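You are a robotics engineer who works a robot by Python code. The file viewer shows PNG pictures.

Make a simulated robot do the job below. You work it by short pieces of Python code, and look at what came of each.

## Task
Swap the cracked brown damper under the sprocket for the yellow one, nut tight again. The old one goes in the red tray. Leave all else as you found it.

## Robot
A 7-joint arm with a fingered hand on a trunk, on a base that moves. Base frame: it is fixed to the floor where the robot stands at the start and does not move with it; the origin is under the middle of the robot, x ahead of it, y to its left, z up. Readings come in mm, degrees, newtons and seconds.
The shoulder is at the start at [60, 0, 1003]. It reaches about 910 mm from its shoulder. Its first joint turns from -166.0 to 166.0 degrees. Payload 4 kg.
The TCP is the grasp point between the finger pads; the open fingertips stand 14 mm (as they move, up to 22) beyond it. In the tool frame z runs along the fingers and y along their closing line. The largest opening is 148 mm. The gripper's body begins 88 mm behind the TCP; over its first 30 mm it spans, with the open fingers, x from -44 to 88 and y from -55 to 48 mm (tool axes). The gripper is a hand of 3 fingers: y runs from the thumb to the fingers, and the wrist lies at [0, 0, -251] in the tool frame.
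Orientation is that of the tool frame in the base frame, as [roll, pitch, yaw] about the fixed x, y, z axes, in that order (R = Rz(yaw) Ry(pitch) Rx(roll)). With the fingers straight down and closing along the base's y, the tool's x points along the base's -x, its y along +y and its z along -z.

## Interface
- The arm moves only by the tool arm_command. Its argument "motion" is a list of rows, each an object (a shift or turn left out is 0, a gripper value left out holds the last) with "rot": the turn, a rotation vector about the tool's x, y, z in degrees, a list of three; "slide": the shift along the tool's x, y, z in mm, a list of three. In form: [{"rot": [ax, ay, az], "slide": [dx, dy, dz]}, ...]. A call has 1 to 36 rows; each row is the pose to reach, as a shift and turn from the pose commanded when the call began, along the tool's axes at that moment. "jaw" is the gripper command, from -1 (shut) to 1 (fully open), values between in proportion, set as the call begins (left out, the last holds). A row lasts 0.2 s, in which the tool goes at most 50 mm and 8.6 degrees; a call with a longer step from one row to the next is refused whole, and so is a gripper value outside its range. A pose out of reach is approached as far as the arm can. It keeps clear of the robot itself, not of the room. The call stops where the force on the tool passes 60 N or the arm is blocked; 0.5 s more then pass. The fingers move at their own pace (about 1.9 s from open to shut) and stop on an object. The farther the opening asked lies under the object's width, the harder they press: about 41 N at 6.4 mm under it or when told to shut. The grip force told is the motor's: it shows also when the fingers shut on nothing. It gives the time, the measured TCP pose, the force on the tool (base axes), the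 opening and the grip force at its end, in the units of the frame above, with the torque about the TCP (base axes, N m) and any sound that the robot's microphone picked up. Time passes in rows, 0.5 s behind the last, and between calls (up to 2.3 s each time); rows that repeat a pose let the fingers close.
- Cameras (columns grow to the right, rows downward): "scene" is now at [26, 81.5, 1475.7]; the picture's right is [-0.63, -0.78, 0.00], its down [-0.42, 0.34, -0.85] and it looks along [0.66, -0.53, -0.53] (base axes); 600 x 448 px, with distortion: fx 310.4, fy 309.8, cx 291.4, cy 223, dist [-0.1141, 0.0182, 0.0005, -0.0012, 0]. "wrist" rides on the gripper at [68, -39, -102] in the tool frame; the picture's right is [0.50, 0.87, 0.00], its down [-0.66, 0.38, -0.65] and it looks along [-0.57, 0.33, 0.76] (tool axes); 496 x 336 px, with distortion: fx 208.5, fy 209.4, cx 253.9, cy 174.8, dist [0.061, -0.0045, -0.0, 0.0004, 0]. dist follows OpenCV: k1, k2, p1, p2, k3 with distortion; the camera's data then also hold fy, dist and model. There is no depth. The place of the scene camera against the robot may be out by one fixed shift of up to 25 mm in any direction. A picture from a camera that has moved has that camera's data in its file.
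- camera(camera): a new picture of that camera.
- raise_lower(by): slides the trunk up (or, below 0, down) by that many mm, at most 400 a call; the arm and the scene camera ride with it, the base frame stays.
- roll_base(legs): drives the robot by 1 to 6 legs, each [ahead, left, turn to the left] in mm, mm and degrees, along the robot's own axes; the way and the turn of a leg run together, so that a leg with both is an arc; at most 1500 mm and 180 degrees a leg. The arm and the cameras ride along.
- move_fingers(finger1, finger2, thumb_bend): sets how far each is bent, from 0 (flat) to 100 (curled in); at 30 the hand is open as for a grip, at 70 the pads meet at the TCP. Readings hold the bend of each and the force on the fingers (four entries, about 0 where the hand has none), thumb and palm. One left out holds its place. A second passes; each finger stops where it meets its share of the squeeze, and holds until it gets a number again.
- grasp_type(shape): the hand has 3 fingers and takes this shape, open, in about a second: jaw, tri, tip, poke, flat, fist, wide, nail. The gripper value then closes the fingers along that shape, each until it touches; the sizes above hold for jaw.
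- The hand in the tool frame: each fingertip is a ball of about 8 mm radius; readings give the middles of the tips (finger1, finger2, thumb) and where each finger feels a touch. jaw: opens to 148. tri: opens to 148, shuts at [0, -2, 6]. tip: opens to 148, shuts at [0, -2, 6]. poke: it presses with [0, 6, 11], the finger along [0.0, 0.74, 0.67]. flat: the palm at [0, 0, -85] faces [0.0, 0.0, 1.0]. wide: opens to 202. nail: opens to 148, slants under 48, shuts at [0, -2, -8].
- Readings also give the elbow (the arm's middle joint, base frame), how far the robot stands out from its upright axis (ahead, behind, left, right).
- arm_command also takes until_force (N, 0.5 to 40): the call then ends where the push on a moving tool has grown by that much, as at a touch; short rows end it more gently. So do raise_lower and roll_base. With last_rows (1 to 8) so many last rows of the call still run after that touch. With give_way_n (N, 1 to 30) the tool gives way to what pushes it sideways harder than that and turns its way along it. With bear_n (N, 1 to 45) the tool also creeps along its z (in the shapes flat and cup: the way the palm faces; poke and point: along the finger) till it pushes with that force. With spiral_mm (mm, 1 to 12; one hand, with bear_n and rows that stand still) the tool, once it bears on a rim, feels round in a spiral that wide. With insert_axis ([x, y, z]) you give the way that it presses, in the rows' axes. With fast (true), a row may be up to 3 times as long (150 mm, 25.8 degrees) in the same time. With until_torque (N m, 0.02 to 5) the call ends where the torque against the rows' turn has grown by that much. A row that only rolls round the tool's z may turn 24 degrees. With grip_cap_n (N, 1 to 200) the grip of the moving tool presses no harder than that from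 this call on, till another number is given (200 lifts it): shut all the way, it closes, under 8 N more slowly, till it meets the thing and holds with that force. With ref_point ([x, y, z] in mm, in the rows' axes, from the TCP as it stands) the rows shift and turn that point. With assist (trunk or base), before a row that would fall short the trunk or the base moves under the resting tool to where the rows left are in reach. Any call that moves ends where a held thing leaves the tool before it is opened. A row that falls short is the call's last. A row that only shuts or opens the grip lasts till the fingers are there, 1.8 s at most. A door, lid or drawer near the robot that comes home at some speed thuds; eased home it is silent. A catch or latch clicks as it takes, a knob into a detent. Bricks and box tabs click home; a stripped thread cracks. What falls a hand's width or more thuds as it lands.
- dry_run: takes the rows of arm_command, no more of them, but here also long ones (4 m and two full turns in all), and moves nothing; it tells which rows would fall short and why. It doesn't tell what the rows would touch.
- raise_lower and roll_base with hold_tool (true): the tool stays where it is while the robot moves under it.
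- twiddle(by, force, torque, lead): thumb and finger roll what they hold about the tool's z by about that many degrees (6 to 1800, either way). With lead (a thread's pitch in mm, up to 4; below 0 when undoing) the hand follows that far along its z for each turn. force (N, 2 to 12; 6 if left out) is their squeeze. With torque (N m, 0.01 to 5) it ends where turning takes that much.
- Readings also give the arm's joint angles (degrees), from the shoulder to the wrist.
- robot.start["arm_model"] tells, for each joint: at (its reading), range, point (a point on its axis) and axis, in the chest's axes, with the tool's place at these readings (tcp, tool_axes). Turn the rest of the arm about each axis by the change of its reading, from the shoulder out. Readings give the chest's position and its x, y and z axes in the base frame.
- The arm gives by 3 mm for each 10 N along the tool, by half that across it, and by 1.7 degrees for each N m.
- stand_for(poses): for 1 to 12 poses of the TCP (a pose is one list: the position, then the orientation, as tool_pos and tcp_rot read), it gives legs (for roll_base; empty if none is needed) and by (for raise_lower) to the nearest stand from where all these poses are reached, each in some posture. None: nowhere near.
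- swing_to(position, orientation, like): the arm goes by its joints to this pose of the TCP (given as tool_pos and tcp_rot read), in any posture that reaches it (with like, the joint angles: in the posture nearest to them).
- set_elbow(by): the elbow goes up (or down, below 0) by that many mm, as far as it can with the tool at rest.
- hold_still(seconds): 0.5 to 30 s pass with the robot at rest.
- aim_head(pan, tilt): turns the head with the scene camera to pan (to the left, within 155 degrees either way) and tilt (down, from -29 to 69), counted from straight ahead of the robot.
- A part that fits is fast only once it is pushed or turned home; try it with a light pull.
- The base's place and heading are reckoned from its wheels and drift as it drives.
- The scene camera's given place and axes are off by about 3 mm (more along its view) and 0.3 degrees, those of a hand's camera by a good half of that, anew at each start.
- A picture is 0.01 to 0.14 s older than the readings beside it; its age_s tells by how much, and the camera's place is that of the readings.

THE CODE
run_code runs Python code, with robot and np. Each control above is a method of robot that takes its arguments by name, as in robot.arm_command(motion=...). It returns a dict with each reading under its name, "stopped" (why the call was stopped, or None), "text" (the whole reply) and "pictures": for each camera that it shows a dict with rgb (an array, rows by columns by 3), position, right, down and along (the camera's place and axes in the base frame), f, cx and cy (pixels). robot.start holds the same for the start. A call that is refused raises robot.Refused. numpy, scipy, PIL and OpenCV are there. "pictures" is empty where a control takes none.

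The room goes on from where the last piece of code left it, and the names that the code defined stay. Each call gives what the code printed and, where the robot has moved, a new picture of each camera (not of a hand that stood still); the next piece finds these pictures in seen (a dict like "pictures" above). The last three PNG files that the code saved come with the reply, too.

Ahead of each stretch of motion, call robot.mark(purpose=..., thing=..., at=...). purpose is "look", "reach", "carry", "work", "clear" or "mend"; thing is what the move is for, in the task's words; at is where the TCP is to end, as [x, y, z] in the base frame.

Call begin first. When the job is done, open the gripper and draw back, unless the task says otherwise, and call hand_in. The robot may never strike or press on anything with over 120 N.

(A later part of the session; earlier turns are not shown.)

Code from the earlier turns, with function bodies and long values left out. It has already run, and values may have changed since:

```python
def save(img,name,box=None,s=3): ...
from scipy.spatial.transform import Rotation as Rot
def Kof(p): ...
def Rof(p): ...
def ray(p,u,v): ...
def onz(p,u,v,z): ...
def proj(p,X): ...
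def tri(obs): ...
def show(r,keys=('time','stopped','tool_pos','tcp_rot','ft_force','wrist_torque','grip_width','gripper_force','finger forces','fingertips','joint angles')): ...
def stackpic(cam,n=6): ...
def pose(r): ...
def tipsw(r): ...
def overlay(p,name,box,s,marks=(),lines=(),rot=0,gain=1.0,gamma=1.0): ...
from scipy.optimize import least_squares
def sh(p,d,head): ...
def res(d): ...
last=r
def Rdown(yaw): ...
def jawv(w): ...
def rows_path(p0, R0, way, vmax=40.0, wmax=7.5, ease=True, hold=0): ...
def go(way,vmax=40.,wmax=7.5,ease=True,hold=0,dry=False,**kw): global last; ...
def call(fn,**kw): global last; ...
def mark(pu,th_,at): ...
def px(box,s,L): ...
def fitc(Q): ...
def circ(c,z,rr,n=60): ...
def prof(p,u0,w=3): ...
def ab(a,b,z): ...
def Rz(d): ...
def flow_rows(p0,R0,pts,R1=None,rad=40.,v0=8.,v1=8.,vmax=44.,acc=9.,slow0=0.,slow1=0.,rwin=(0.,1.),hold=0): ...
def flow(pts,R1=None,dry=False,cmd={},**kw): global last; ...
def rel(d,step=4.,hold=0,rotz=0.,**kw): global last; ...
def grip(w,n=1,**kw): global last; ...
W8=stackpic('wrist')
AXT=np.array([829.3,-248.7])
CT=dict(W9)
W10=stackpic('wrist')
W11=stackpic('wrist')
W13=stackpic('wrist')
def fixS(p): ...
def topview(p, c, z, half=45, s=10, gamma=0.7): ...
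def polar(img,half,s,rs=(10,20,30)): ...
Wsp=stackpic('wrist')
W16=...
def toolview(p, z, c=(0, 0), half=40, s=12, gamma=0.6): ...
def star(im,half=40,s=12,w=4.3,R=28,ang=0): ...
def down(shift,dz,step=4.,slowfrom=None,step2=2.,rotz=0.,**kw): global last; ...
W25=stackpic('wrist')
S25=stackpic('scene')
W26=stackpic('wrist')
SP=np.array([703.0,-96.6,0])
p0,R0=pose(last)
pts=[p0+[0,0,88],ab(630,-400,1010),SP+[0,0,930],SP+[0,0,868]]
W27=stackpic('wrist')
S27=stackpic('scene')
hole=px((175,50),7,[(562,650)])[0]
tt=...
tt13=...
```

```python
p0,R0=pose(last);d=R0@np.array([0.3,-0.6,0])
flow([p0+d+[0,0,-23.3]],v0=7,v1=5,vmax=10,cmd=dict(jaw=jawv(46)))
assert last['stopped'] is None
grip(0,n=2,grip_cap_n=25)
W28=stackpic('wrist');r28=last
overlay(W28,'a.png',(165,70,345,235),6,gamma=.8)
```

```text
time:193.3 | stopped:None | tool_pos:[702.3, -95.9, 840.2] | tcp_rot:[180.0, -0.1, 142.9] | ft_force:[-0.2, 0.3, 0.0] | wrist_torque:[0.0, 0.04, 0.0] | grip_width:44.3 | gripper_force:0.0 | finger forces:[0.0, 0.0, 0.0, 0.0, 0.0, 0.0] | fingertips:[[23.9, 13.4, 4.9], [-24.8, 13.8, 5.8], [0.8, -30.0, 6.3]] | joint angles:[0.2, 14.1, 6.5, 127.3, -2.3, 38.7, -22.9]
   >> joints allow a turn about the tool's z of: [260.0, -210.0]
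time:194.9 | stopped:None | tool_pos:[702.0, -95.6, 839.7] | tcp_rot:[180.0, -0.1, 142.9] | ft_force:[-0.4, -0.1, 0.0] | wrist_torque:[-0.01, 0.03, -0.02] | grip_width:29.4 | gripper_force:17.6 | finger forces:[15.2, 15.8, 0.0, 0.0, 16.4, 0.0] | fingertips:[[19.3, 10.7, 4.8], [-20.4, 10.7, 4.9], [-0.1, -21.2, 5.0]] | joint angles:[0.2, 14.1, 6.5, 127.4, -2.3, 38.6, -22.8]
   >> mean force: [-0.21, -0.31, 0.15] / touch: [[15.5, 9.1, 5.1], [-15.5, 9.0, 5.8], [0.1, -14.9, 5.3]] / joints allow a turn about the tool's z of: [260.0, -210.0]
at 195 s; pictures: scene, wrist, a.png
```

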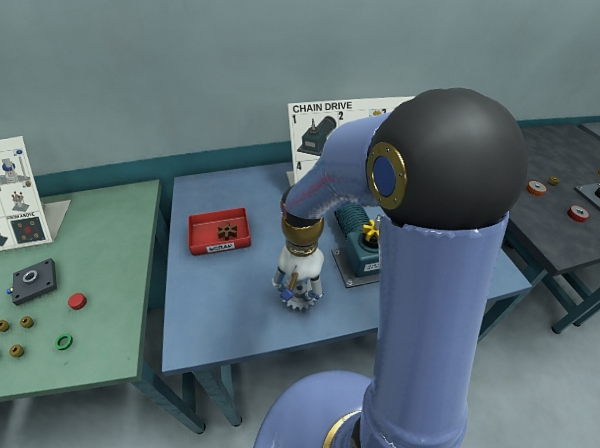

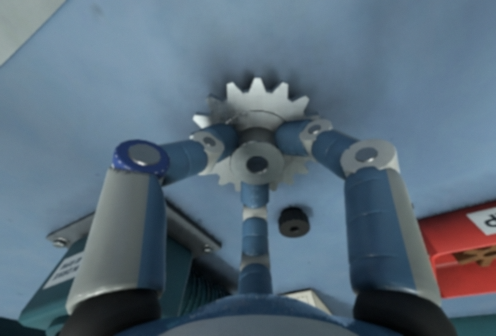

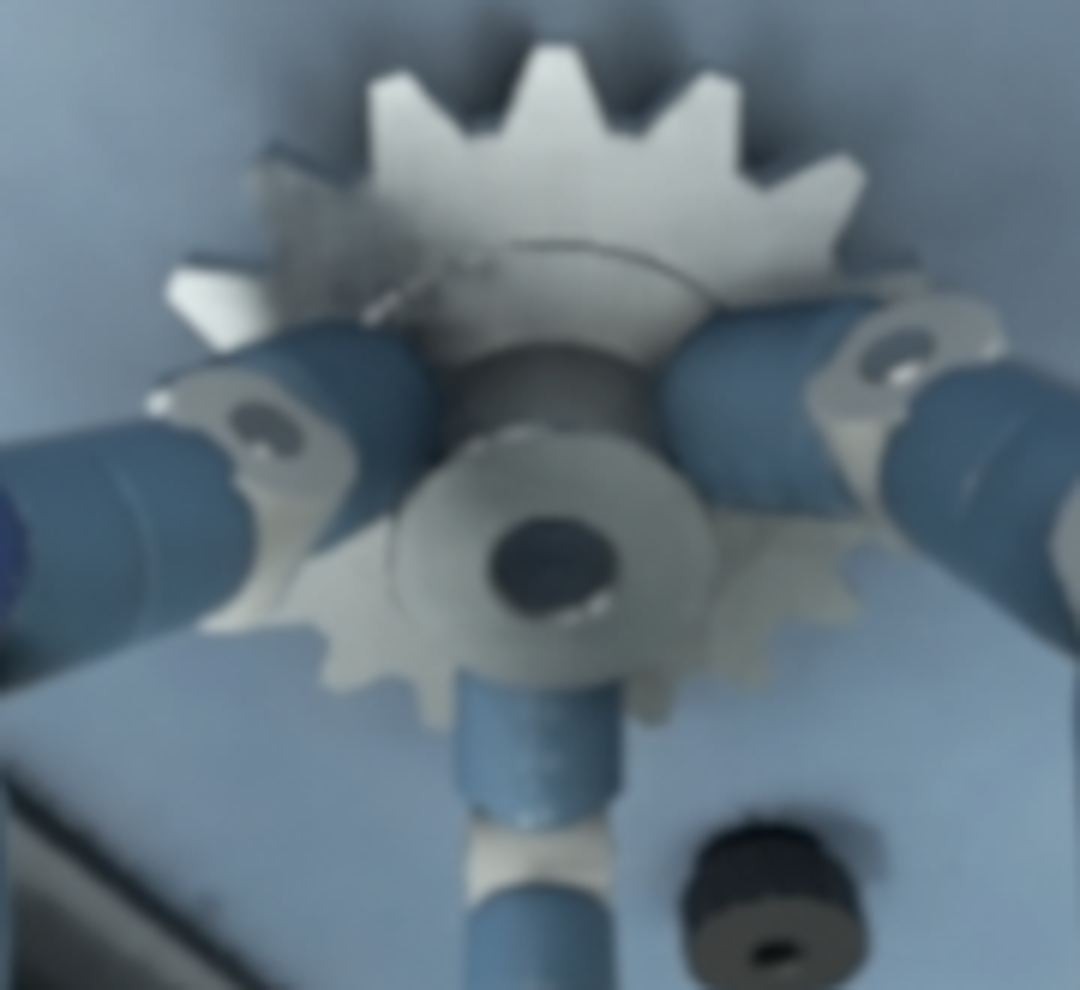

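```python
p0,R0=pose(last)
mark('carry','sprocket',np.r_[AXT,959])
T=np.array([829.3,-248.3,0])
pts=[p0+[0,0,140],ab(640,-410,1045),T+[0,0,1045],T+[0,0,1026]]
flow(pts,R0,rad=[70,60,18],slow0=6,v1=5,vmax=38,acc=7,hold=1)
W29=stackpic('wrist');S29=stackpic('scene');r29=last
print(W29['position'],W11['position'])
overlay(W29,'a.png',(165,30,345,235),5,gamma=.7)
overlay(S29,'b.png',(345,165,415,260),11,gamma=.6)
```

```text
time:198.2 | stopped:None | tool_pos:[829.2, -249.4, 1027.8] | tcp_rot:[180.0, -0.2, 142.9] | ft_force:[0.7, 0.1, -4.3] | wrist_torque:[0.0, 0.01, 0.01] | grip_width:29.0 | gripper_force:25.3 | finger forces:[21.8, 23.9, 0.0, 0.1, 21.4, 0.0] | fingertips:[[19.3, 10.7, 4.8], [-20.4, 10.7, 4.9], [-0.1, -21.2, 5.0]] | joint angles:[16.3, 13.1, -5.6, 91.3, 1.5, 75.7, -52.8]
   >> touch: [[14.7, 10.0, 4.4], [-16.1, 9.0, 4.6], [-0.8, -15.3, 5.3]] / joints allow a turn about the tool's z of: [230.0, -120.0]
[ 750.2 -239.5 1129.9] [ 828.6 -325.3 1138.1]
at 198 s; pictures: scene, wrist, a.png, b.png
```

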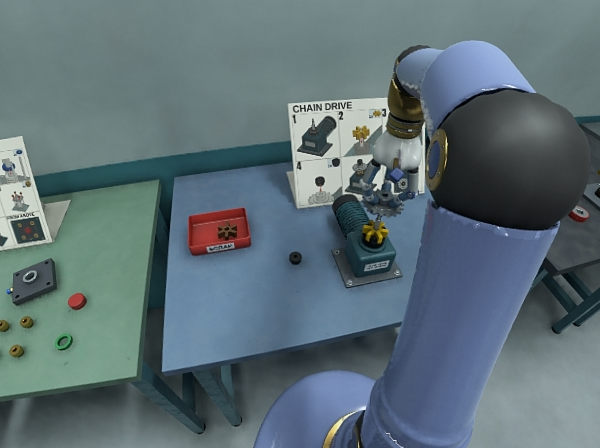

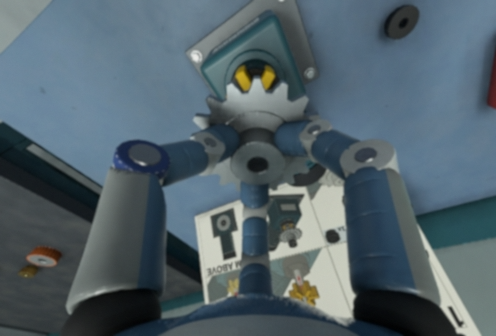

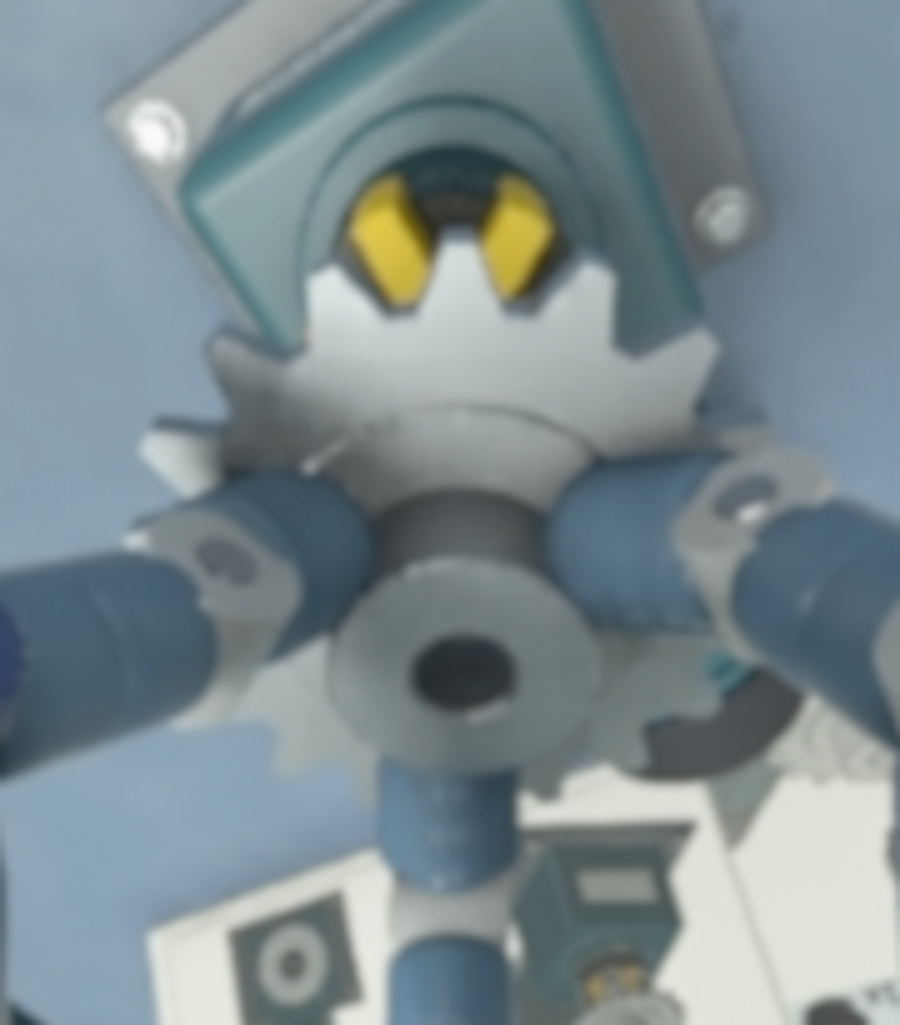

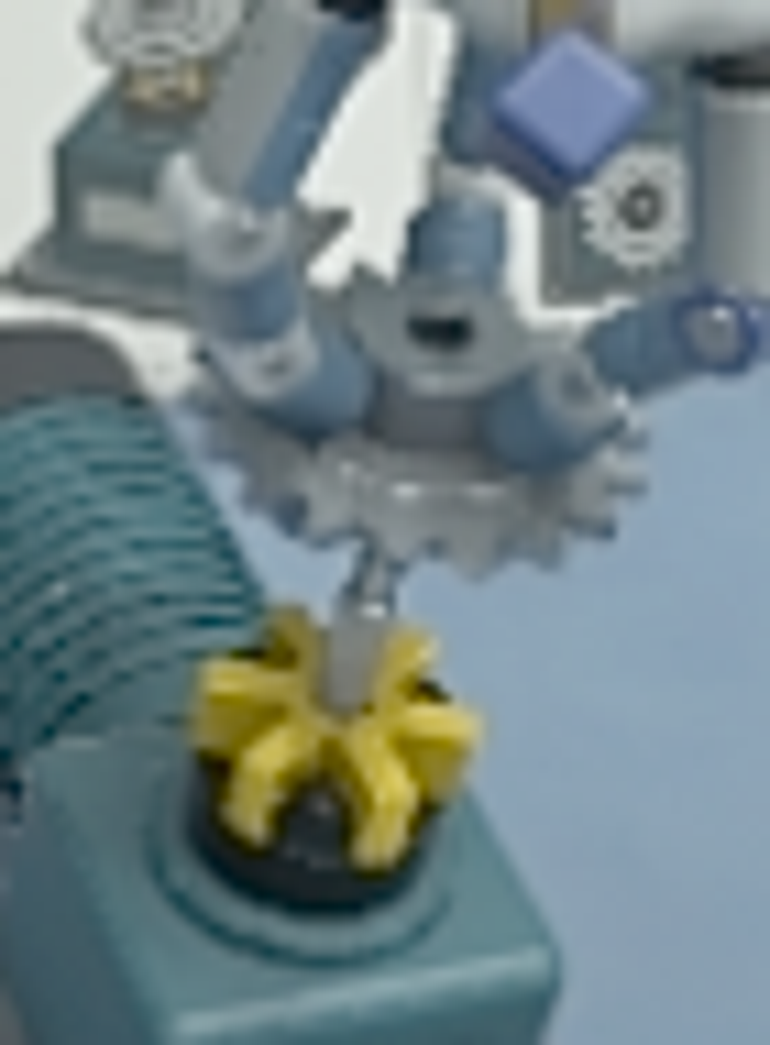

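```python
mark('work','sprocket',np.r_[AXT,958.5])
down((-0.2,0.6),74,step=3,until_force=10)
W30=stackpic('wrist');S30=stackpic('scene');r30=last
print(W30['position'],W10['position'])
overlay(W30,'a.png',(165,70,345,235),6,gamma=.8)
overlay(S30,'b.png',(345,180,415,260),12,gamma=.7)
```

```text
time:202.9 | stopped:stopped in row 21: the force on the tool changed by as much as was asked; the commanded pose now lies on the row's line, as far along as the tool got | tool_pos:[828.0, -249.4, 973.1] | tcp_rot:[-179.9, -0.2, 142.9] | ft_force:[-3.0, -0.2, -4.3] | wrist_torque:[-0.01, 0.05, 0.03] | grip_width:29.1 | gripper_force:25.1 | finger forces:[24.4, 24.5, 0.1, 0.0, 22.4, 0.1] | fingertips:[[18.6, 11.4, 5.2], [-19.8, 12.7, 6.7], [0.1, -19.6, 4.6]] | joint angles:[16.4, 15.1, -5.5, 98.4, 1.7, 66.8, -53.1]
   >> touch: [[14.1, 10.2, 5.2], [-16.0, 10.3, 4.4], [-0.8, -14.3, 5.1]] / joints allow a turn about the tool's z of: [280.0, -120.0] / stopped in row 21: the force on the tool changed by as much as was asked; the commanded pose now lies on the row's line, as far along as the tool got
[ 750.  -240.  1076.2] [ 829.5 -325.7 1062.2]
at 203 s; pictures: scene, wrist, a.png, b.png
```

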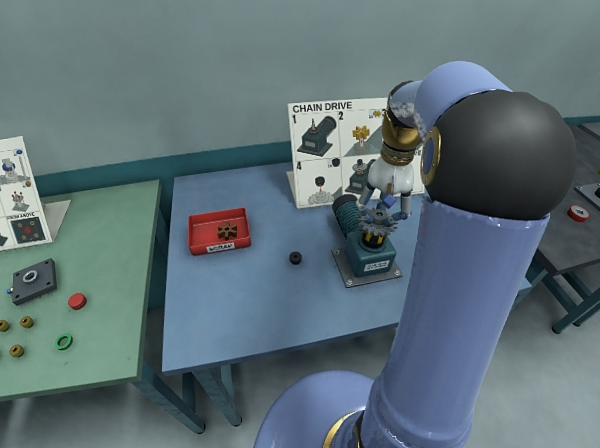

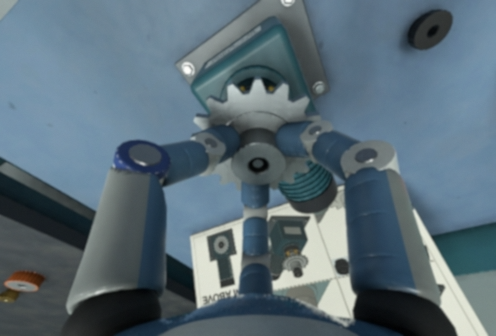

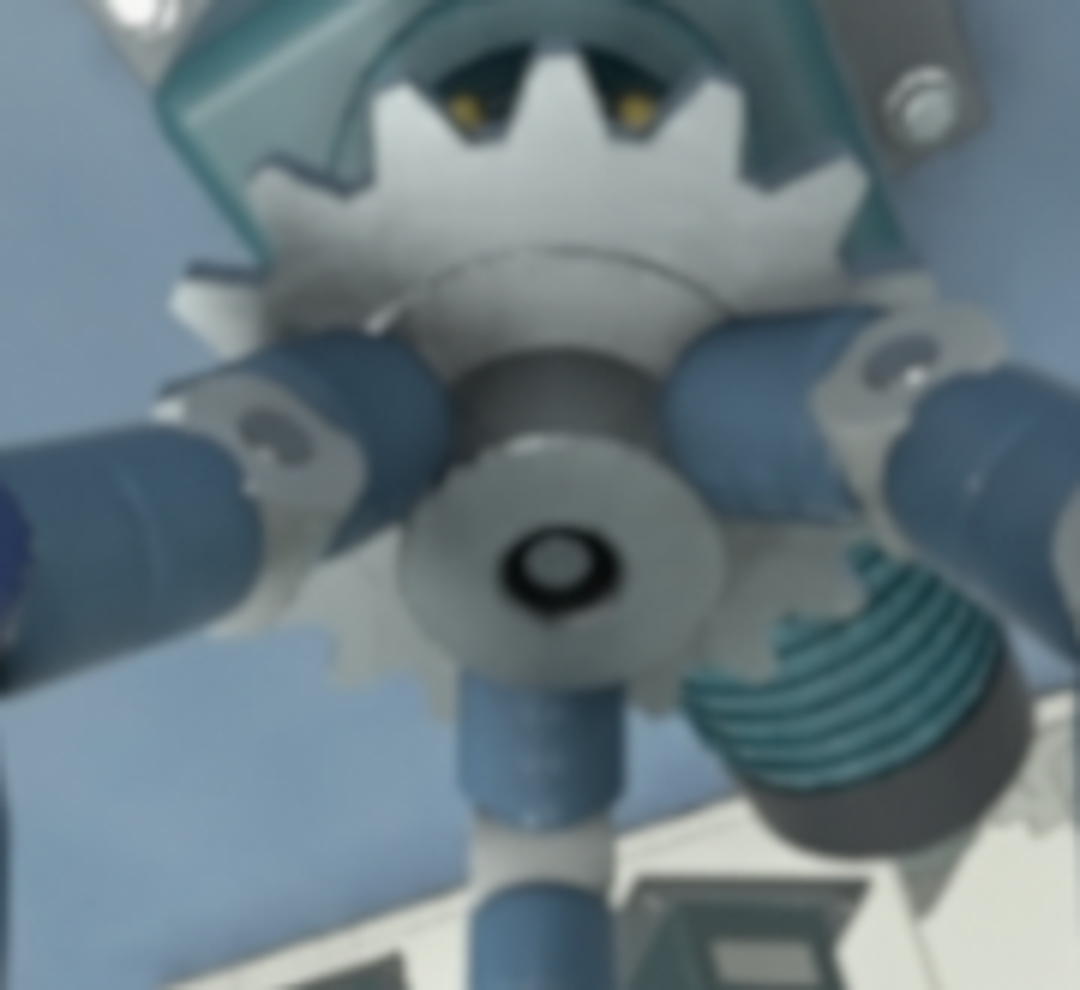

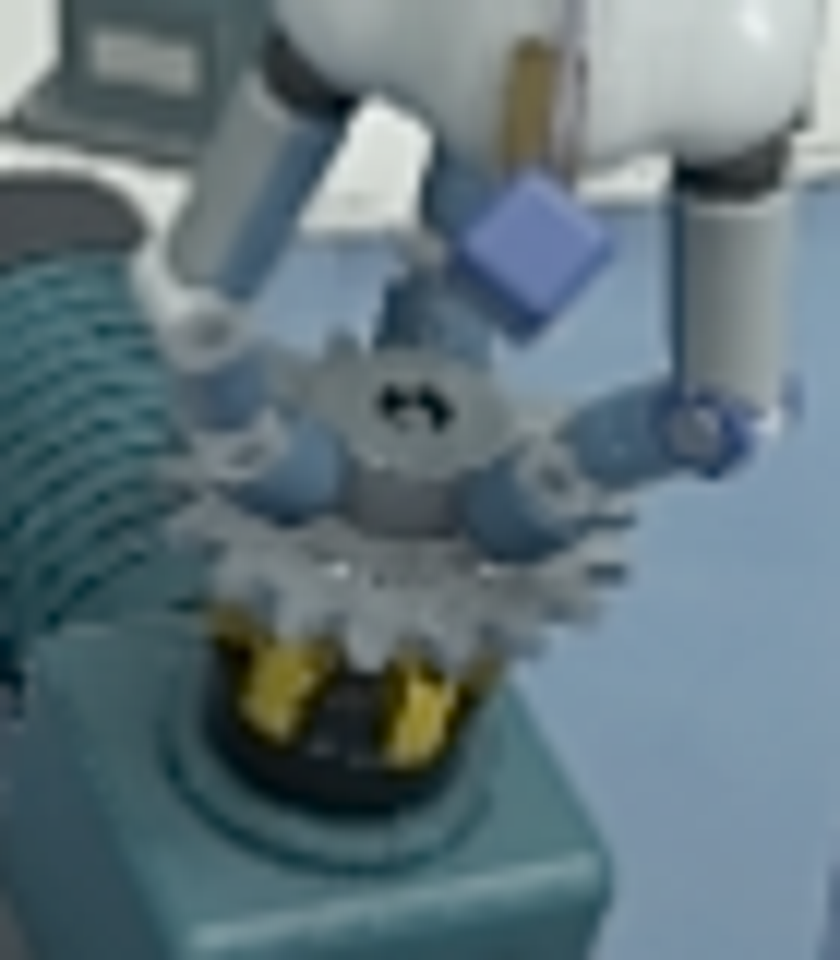

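```python
t30=px((165,70),6,[(556,52),(727,85),(858,168),(390,92),(256,175),(177,288),(345,682),(762,672),(857,605)])
k30=np.array([0,1,2,-1,-2,-3,-7,7,6]);h30=px((165,70),6,[(562,571)])[0]
t28=px((165,70),6,[(555,46),(724,78),(856,165),(387,80),(258,166),(175,278),(335,686),(762,682),(857,612)]);h28=px((165,70),6,[(553,567)])[0]
t10=px((165,70),6,[(520,37),(686,60),(820,143),(352,76),(224,168),(153,288),(340,684),(765,668),(855,597)]);h10=px((165,70),6,[(540,553)])[0]
def fitspr(t,k,h):
    def rs(x):
        R=Rot.from_rotvec([x[3],x[4],0],degrees=True).as_matrix();a=np.radians(-30+x[5]+20*k)
        X=np.r_[np.c_[43.5*np.cos(a),43.5*np.sin(a),0*a],[[0,0,-16]]]@R.T+x[:3]
        return (proj(CT,X)-np.r_[t,[h]]).ravel()
    f=least_squares(rs,[0,0,16,0,0,0]);return f.x,np.std(f.fun)
for t,h in((t10,h10),(t28,h28),(t30,h30)):print(fitspr(t,k30,h))
ya=px((165,70),6,[(258,565),(820,558),(385,350),(700,352),(410,730),(665,730)])
Q=np.array([onz(CT,*q,-1.5) for q in ya]);c,rr,e=fitc(Q);print(c,rr,e,np.degrees(np.arctan2(Q[:,1]-c[1],Q[:,0]-c[0])))
overlay(W30,'a.png',(225,65,290,105),16,gamma=.6)
```

```text
(array([ 1.35,  0.17, 14.96,  0.42,  0.56, -2.57]), np.float64(0.41384002084545607))
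(array([ 1.62,  1.7 , 14.07,  0.73,  0.75,  0.12]), np.float64(0.5154358776290153))
(array([ 1.53,  2.22, 14.53,  2.49,  1.93, -0.23]), np.float64(0.5865648942944719))
[-0.55  1.24] 28.3 0.34 [-119.95   58.22  -59.6     1.05 -178.23  118.58]
at 203 s; pictures: a.png
```

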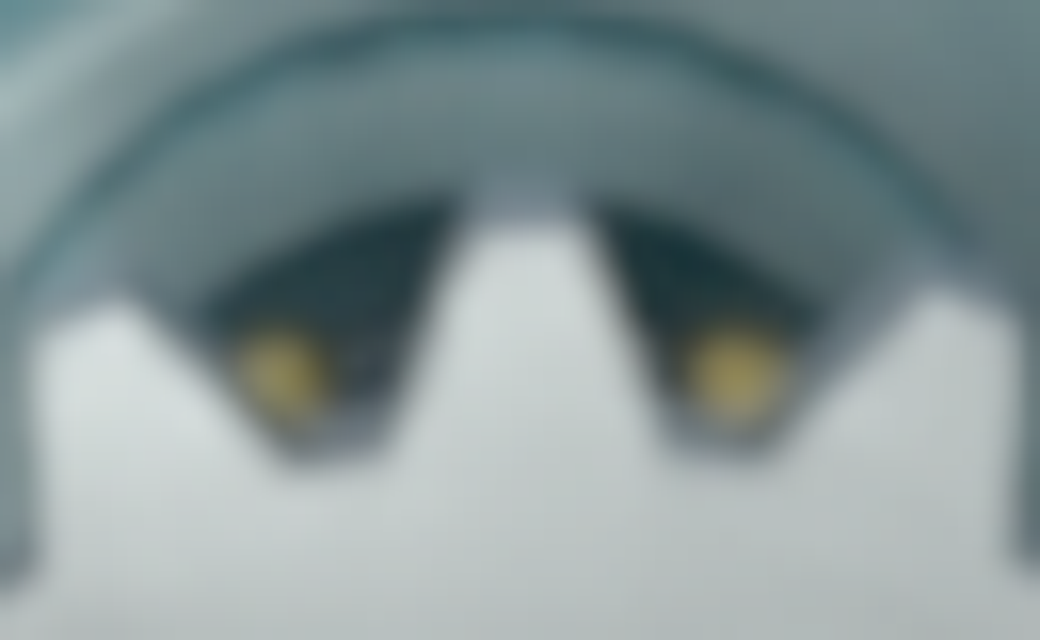

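```python
p0,R0=pose(last)
rows=[dict(slide=[float(x) for x in R0.T@np.array([-0.8,-1.2,-z])],rot=[0,0,0]) for z in [-0.3,0.5,1.5,3,4.5,6,8,10,12,14,16,17.5,19,20]]
last=robot.arm_command(motion=rows,until_force=11);show(last)
W31=stackpic('wrist');S31=stackpic('scene');r31=last
print(W31['position'],W10['position'])
overlay(W31,'a.png',(165,70,345,235),6,gamma=.8)
overlay(S31,'b.png',(345,180,415,260),12,gamma=.7)
```

```text
time:206.3 | stopped:stopped in row 14: the force on the tool changed by as much as was asked; the commanded pose now lies on the row's line, as far along as the tool got | tool_pos:[827.9, -250.2, 958.9] | tcp_rot:[179.8, -0.2, 142.8] | ft_force:[0.5, 0.2, -0.7] | wrist_torque:[0.0, -0.02, -0.06] | grip_width:29.2 | gripper_force:24.0 | finger forces:[24.9, 27.0, 0.0, 0.0, 20.9, 0.0] | fingertips:[[18.6, 11.4, 5.2], [-20.4, 12.3, 4.8], [0.1, -19.6, 4.6]] | joint angles:[16.5, 15.6, -5.4, 100.3, 1.8, 64.2, -53.2]
   >> touch: [[14.7, 9.5, 5.4], [-14.7, 9.4, 4.9], [-1.5, -15.8, 4.4]] / joints allow a turn about the tool's z of: [280.0, -120.0] / stopped in row 14: the force on the tool changed by as much as was asked; the commanded pose now lies on the row's line, as far along as the tool got
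[ 749.5 -240.3 1062.5] [ 829.5 -325.7 1062.2]
at 206 s; pictures: scene, wrist, a.png, b.png
```

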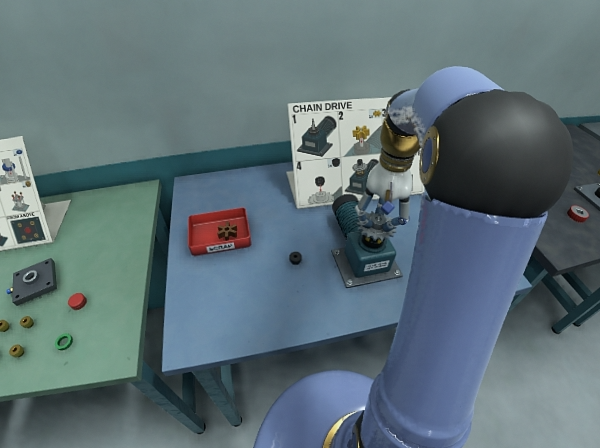

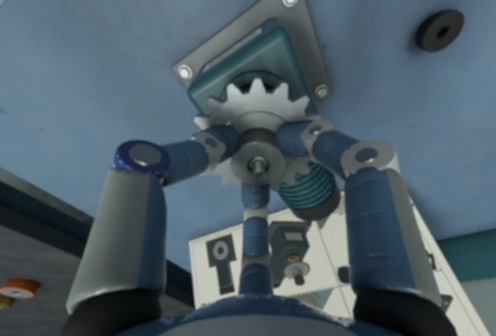

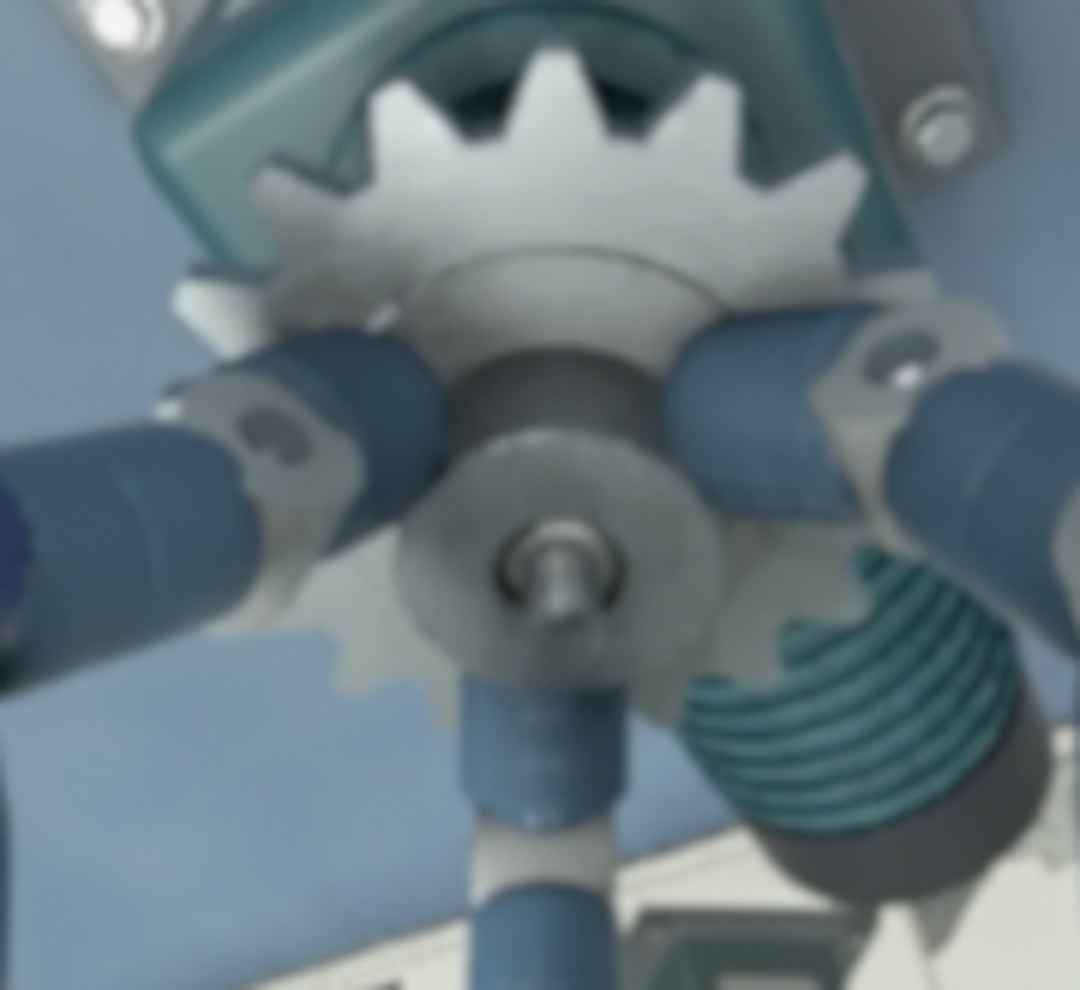

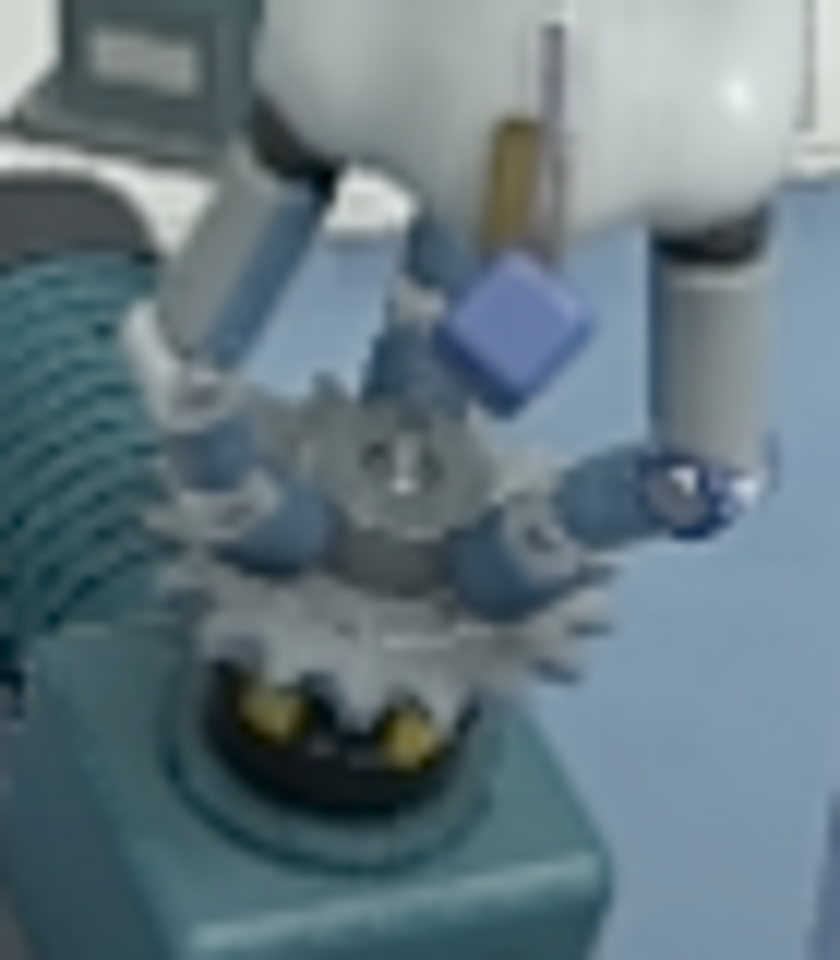

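```python
mark('clear','sprocket',np.r_[AXT,1005])
grip(50)
W32=stackpic('wrist');r32=last
NP=np.array([808.9,-69.6,0])
mark('reach','nut',NP+[0,0,818.5])
p0,R0=pose(last)
pts=[p0+[0,0,58],ab(705,-410,1010),NP+[0,0,930],NP+[0,0,848]]
flow(pts,Rdown(143),rad=[22,60,50],slow0=8,v1=6,hold=1)
W33=stackpic('wrist');S33=stackpic('scene');r33=last
overlay(W32,'a.png',(165,70,345,235),6,gamma=.8)
overlay(W33,'b.png',(205,90,305,190),10,gamma=.6)
print(W33['position'],W8['position'])
```

```text
time:207.8 | stopped:None | tool_pos:[826.8, -250.0, 958.0] | tcp_rot:[179.8, -0.1, 143.0] | ft_force:[1.1, 0.2, 1.3] | wrist_torque:[0.02, -0.02, 0.0] | grip_width:51.5 | gripper_force:0.1 | finger forces:[0.4, 0.6, 0.0, 0.1, 0.0, 0.0] | fingertips:[[29.1, 16.7, 6.3], [-28.8, 17.3, 6.0], [-0.1, -33.0, 4.2]] | joint angles:[16.6, 15.7, -5.5, 100.2, 1.8, 64.1, -53.3]
   >> mean force: [-0.22, -0.02, 1.39] / touch: [[29.9, 16.3, 15.6], [-31.2, 14.5, 16.1], -] / joints allow a turn about the tool's z of: [280.0, -120.0]
time:210.8 | stopped:None | tool_pos:[810.9, -70.0, 846.0] | tcp_rot:[179.9, -0.1, 143.0] | ft_force:[0.9, 0.3, -0.4] | wrist_torque:[-0.04, 0.03, 0.0] | grip_width:48.1 | gripper_force:0.1 | finger forces:[0.0, 0.0, 0.1, 0.0, 0.0, 0.1] | fingertips:[[29.6, 16.0, 5.7], [-28.2, 16.2, 6.2], [0.2, -32.7, 6.7]] | joint angles:[-0.4, 27.9, 2.3, 103.6, -1.2, 48.5, -27.4]
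   >> joints allow a turn about the tool's z of: [250.0, -190.0]
[732.8 -60.1 949.6] [ 812.5 -147.   920.2]
at 211 s; pictures: scene, wrist, a.png, b.png
```

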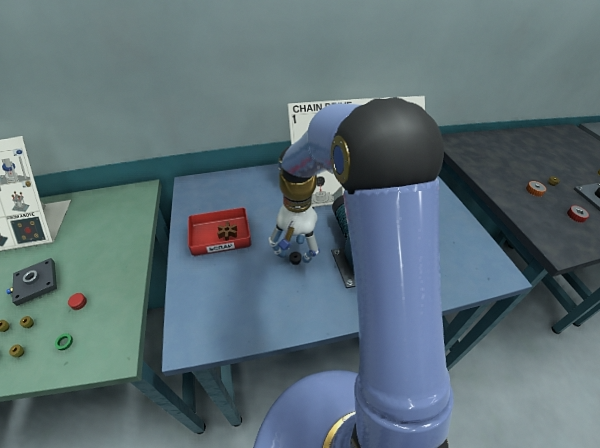

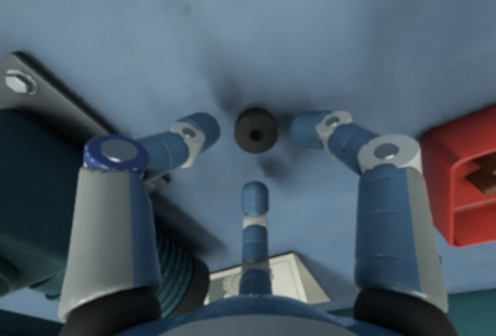

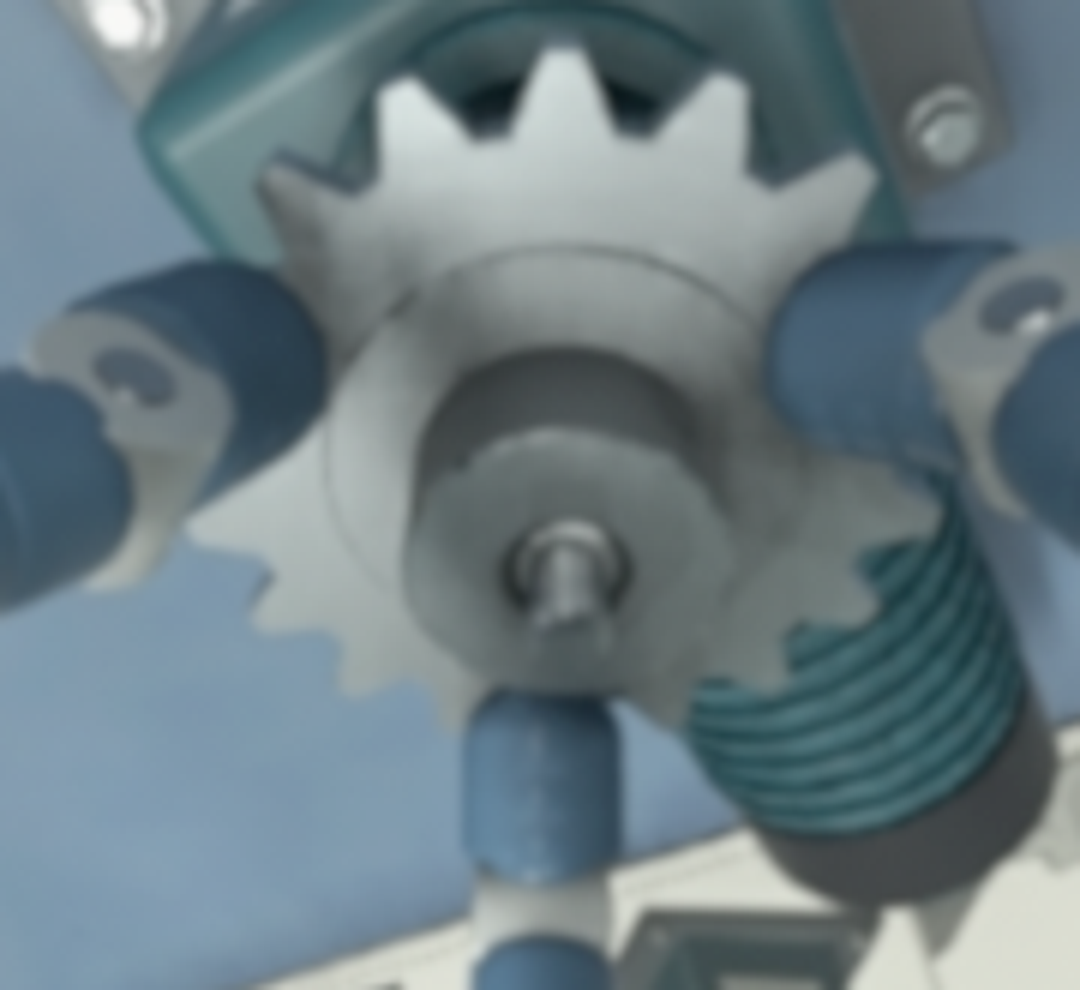

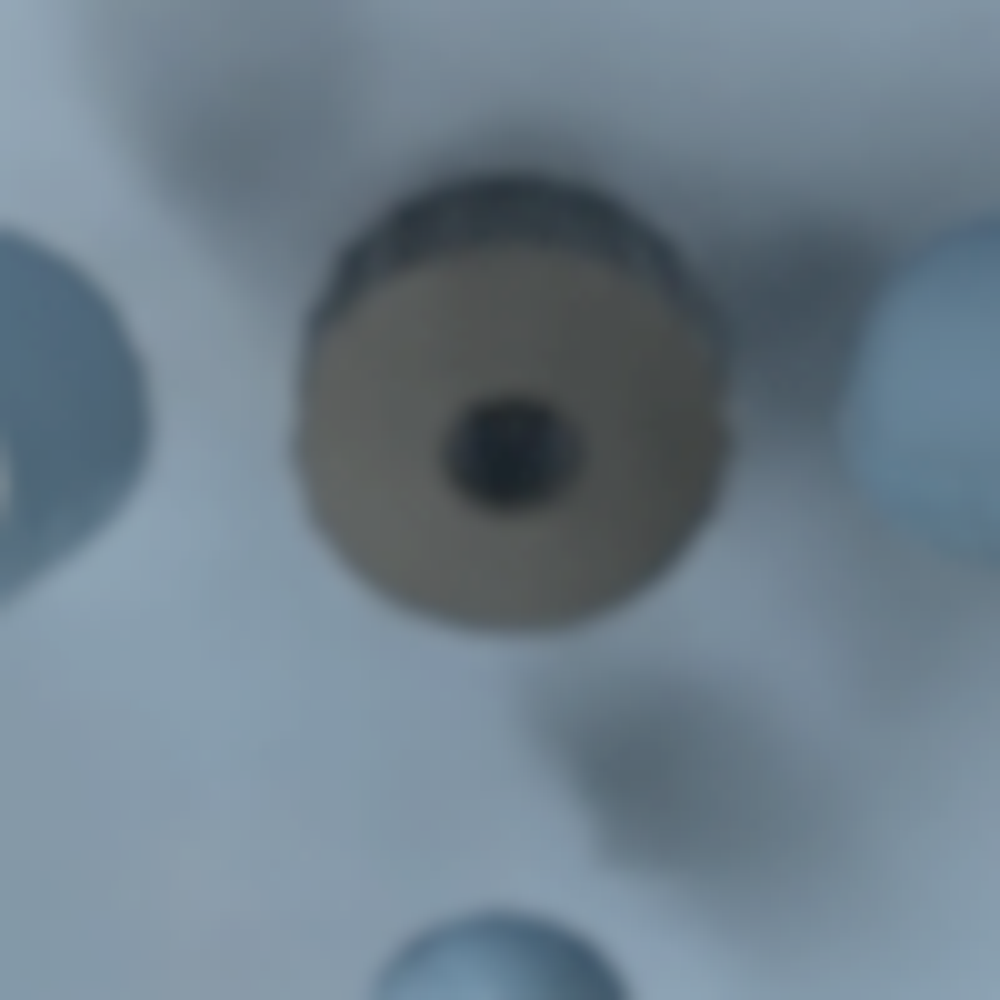

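```python
rimn=px((205,90),10,[(294,440),(732,440),(513,638),(513,243),(360,290),(668,290),(360,582),(668,580)])
for z in (22,24,26,28): print('nut',z,fitc(np.array([onz(CT,*q,z) for q in rimn])))
```

```text
nut 22 (array([ 5.69, -1.11]), 15.09, 0.19)
nut 24 (array([ 4.71, -0.51]), 15.33, 0.2)
nut 26 (array([3.72, 0.08]), 15.57, 0.2)
nut 28 (array([2.73, 0.68]), 15.81, 0.2)
at 211 s; pictures: none, as the robot has not moved
```

```python
p0,R0=pose(last);d=R0@np.array([3.0,-1.2,0]);d[2]=0
flow([p0+d+[0,0,-12],p0+d+[0,0,-27.5]],rad=[6],v0=7,v1=5,vmax=10,cmd=dict(jaw=jawv(42)))
assert last['stopped'] is None
W34=stackpic('wrist')
overlay(W34,'a.png',(165,70,345,235),6,gamma=.7)
grip(0,n=2,grip_cap_n=14)
W35=stackpic('wrist');r35=last
overlay(W35,'b.png',(165,70,345,235),6,gamma=.7)
```

```text
time:211.9 | stopped:None | tool_pos:[807.6, -68.8, 820.5] | tcp_rot:[179.9, -0.1, 143.0] | ft_force:[-0.5, -0.3, -0.1] | wrist_torque:[0.02, 0.03, 0.0] | grip_width:41.2 | gripper_force:0.1 | finger forces:[0.1, 0.0, 0.1, 0.0, 0.0, 0.1] | fingertips:[[25.5, 14.4, 6.7], [-25.8, 13.4, 5.8], [0.7, -28.4, 6.2]] | joint angles:[-0.8, 30.2, 2.3, 105.0, -1.4, 44.7, -26.9]
   >> joints allow a turn about the tool's z of: [250.0, -190.0]
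time:213.1 | stopped:None | tool_pos:[806.9, -69.5, 819.8] | tcp_rot:[179.9, -0.1, 143.0] | ft_force:[-0.5, 0.7, 0.8] | wrist_torque:[0.0, -0.02, 0.01] | grip_width:27.6 | gripper_force:14.3 | finger forces:[11.5, 11.9, 0.1, 0.1, 11.7, 0.0] | fingertips:[[18.0, 10.7, 6.0], [-19.2, 11.0, 4.6], [0.1, -20.0, 5.1]] | joint angles:[-0.7, 30.3, 2.3, 104.9, -1.4, 44.7, -27.0]
   >> mean force: [0.12, -0.31, 0.07] / touch: [[14.0, 8.3, 5.6], [-15.8, 8.9, 4.9], [-1.0, -14.6, 5.4]] / joints allow a turn about the tool's z of: [250.0, -190.0]
at 213 s; pictures: scene, wrist, a.png, b.png
```

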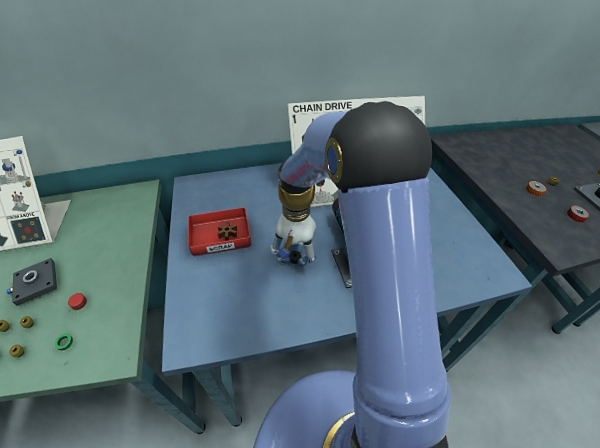

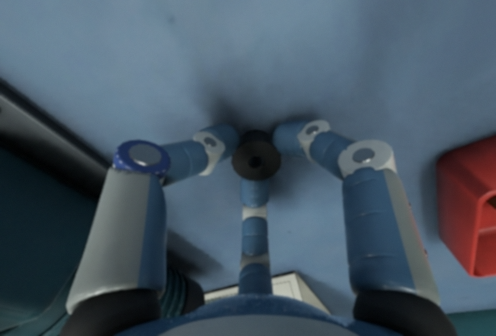

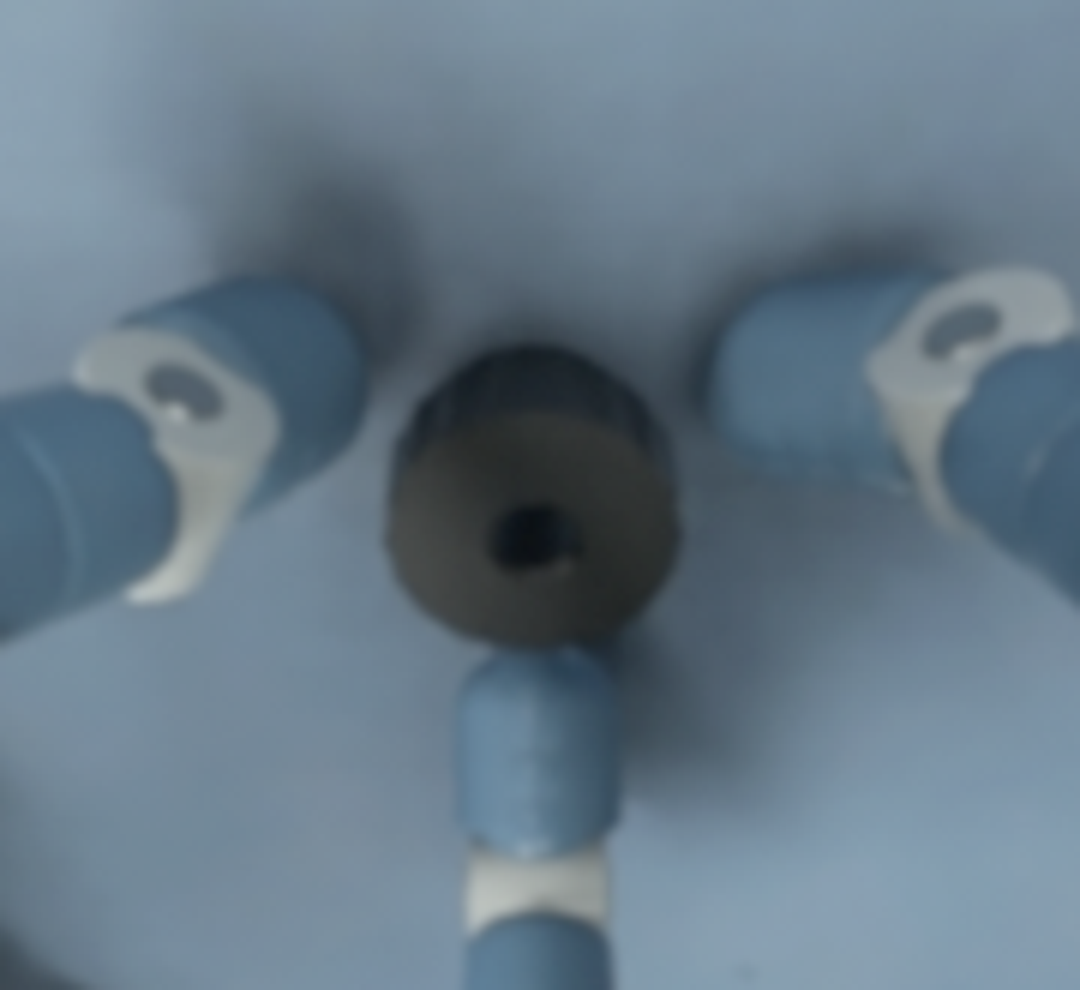

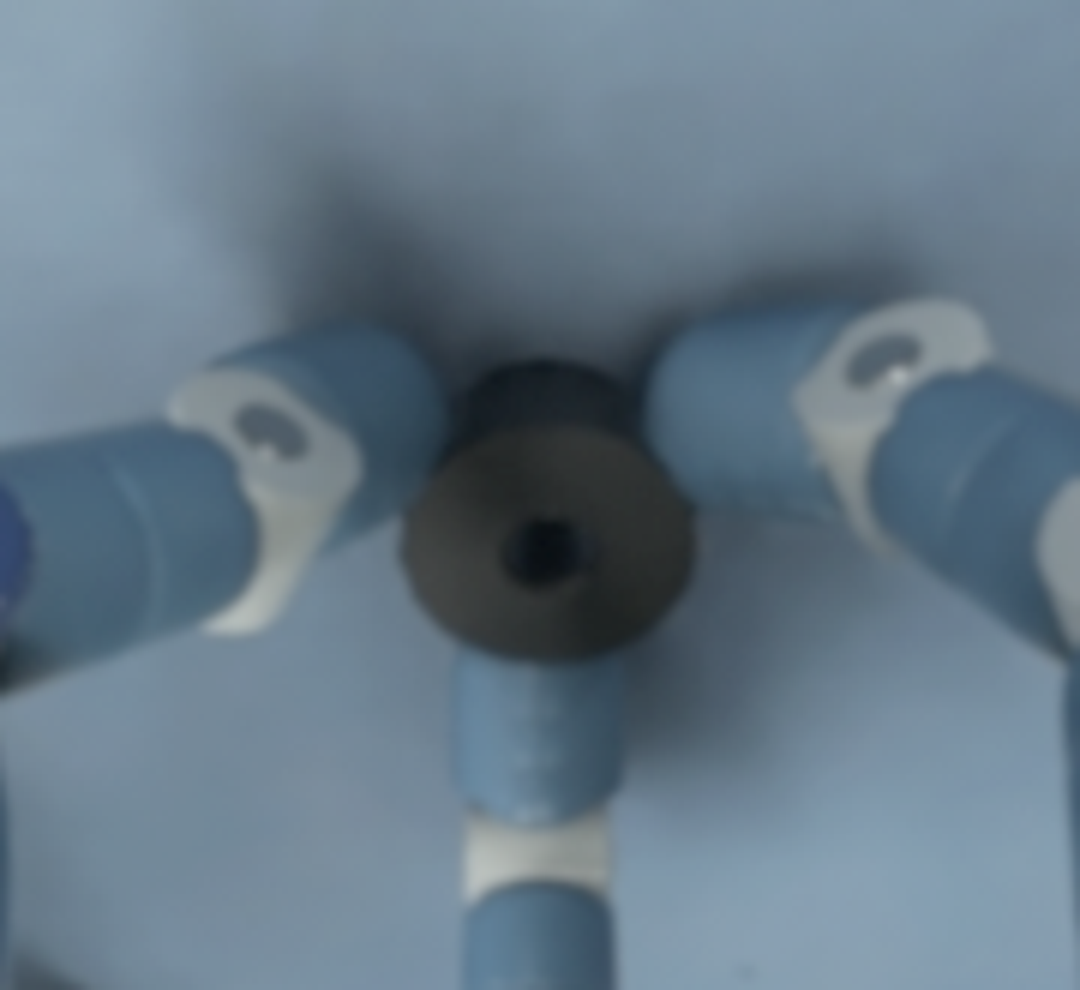

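```python
p0,R0=pose(last)
mark('carry','nut',np.r_[AXT,986])
T=np.array([828.8,-248.6,0])
pts=[p0+[0,0,130],ab(705,-420,1025),T+[0,0,1025],T+[0,0,1004]]
flow(pts,Rdown(143),rad=[60,50,18],slow0=5,v1=5,vmax=42,acc=8,hold=1)
W36=stackpic('wrist');S36=stackpic('scene');r36=last
print(W36['position'])
overlay(W36,'a.png',(165,50,345,215),6,gamma=.7)
overlay(S36,'b.png',(345,170,415,250),12,gamma=.7)
```

```text
time:216.2 | stopped:None | tool_pos:[828.9, -247.1, 1005.6] | tcp_rot:[-179.7, 0.1, 142.8] | ft_force:[0.2, -0.4, -0.2] | wrist_torque:[-0.01, 0.0, 0.02] | grip_width:28.2 | gripper_force:14.4 | finger forces:[13.2, 12.8, 0.0, 0.1, 11.7, 0.0] | fingertips:[[18.1, 10.0, 5.0], [-19.2, 11.0, 4.6], [0.1, -20.0, 5.1]] | joint angles:[16.6, 13.9, -4.8, 94.2, 1.0, 72.1, -52.2]
   >> touch: [[12.6, 7.4, 5.0], [-15.6, 9.1, 5.1], [-0.1, -15.1, 4.5]] / joints allow a turn about the tool's z of: [230.0, -120.0]
[ 751.1 -238.3 1107.7]
at 216 s; pictures: scene, wrist, a.png, b.png
```

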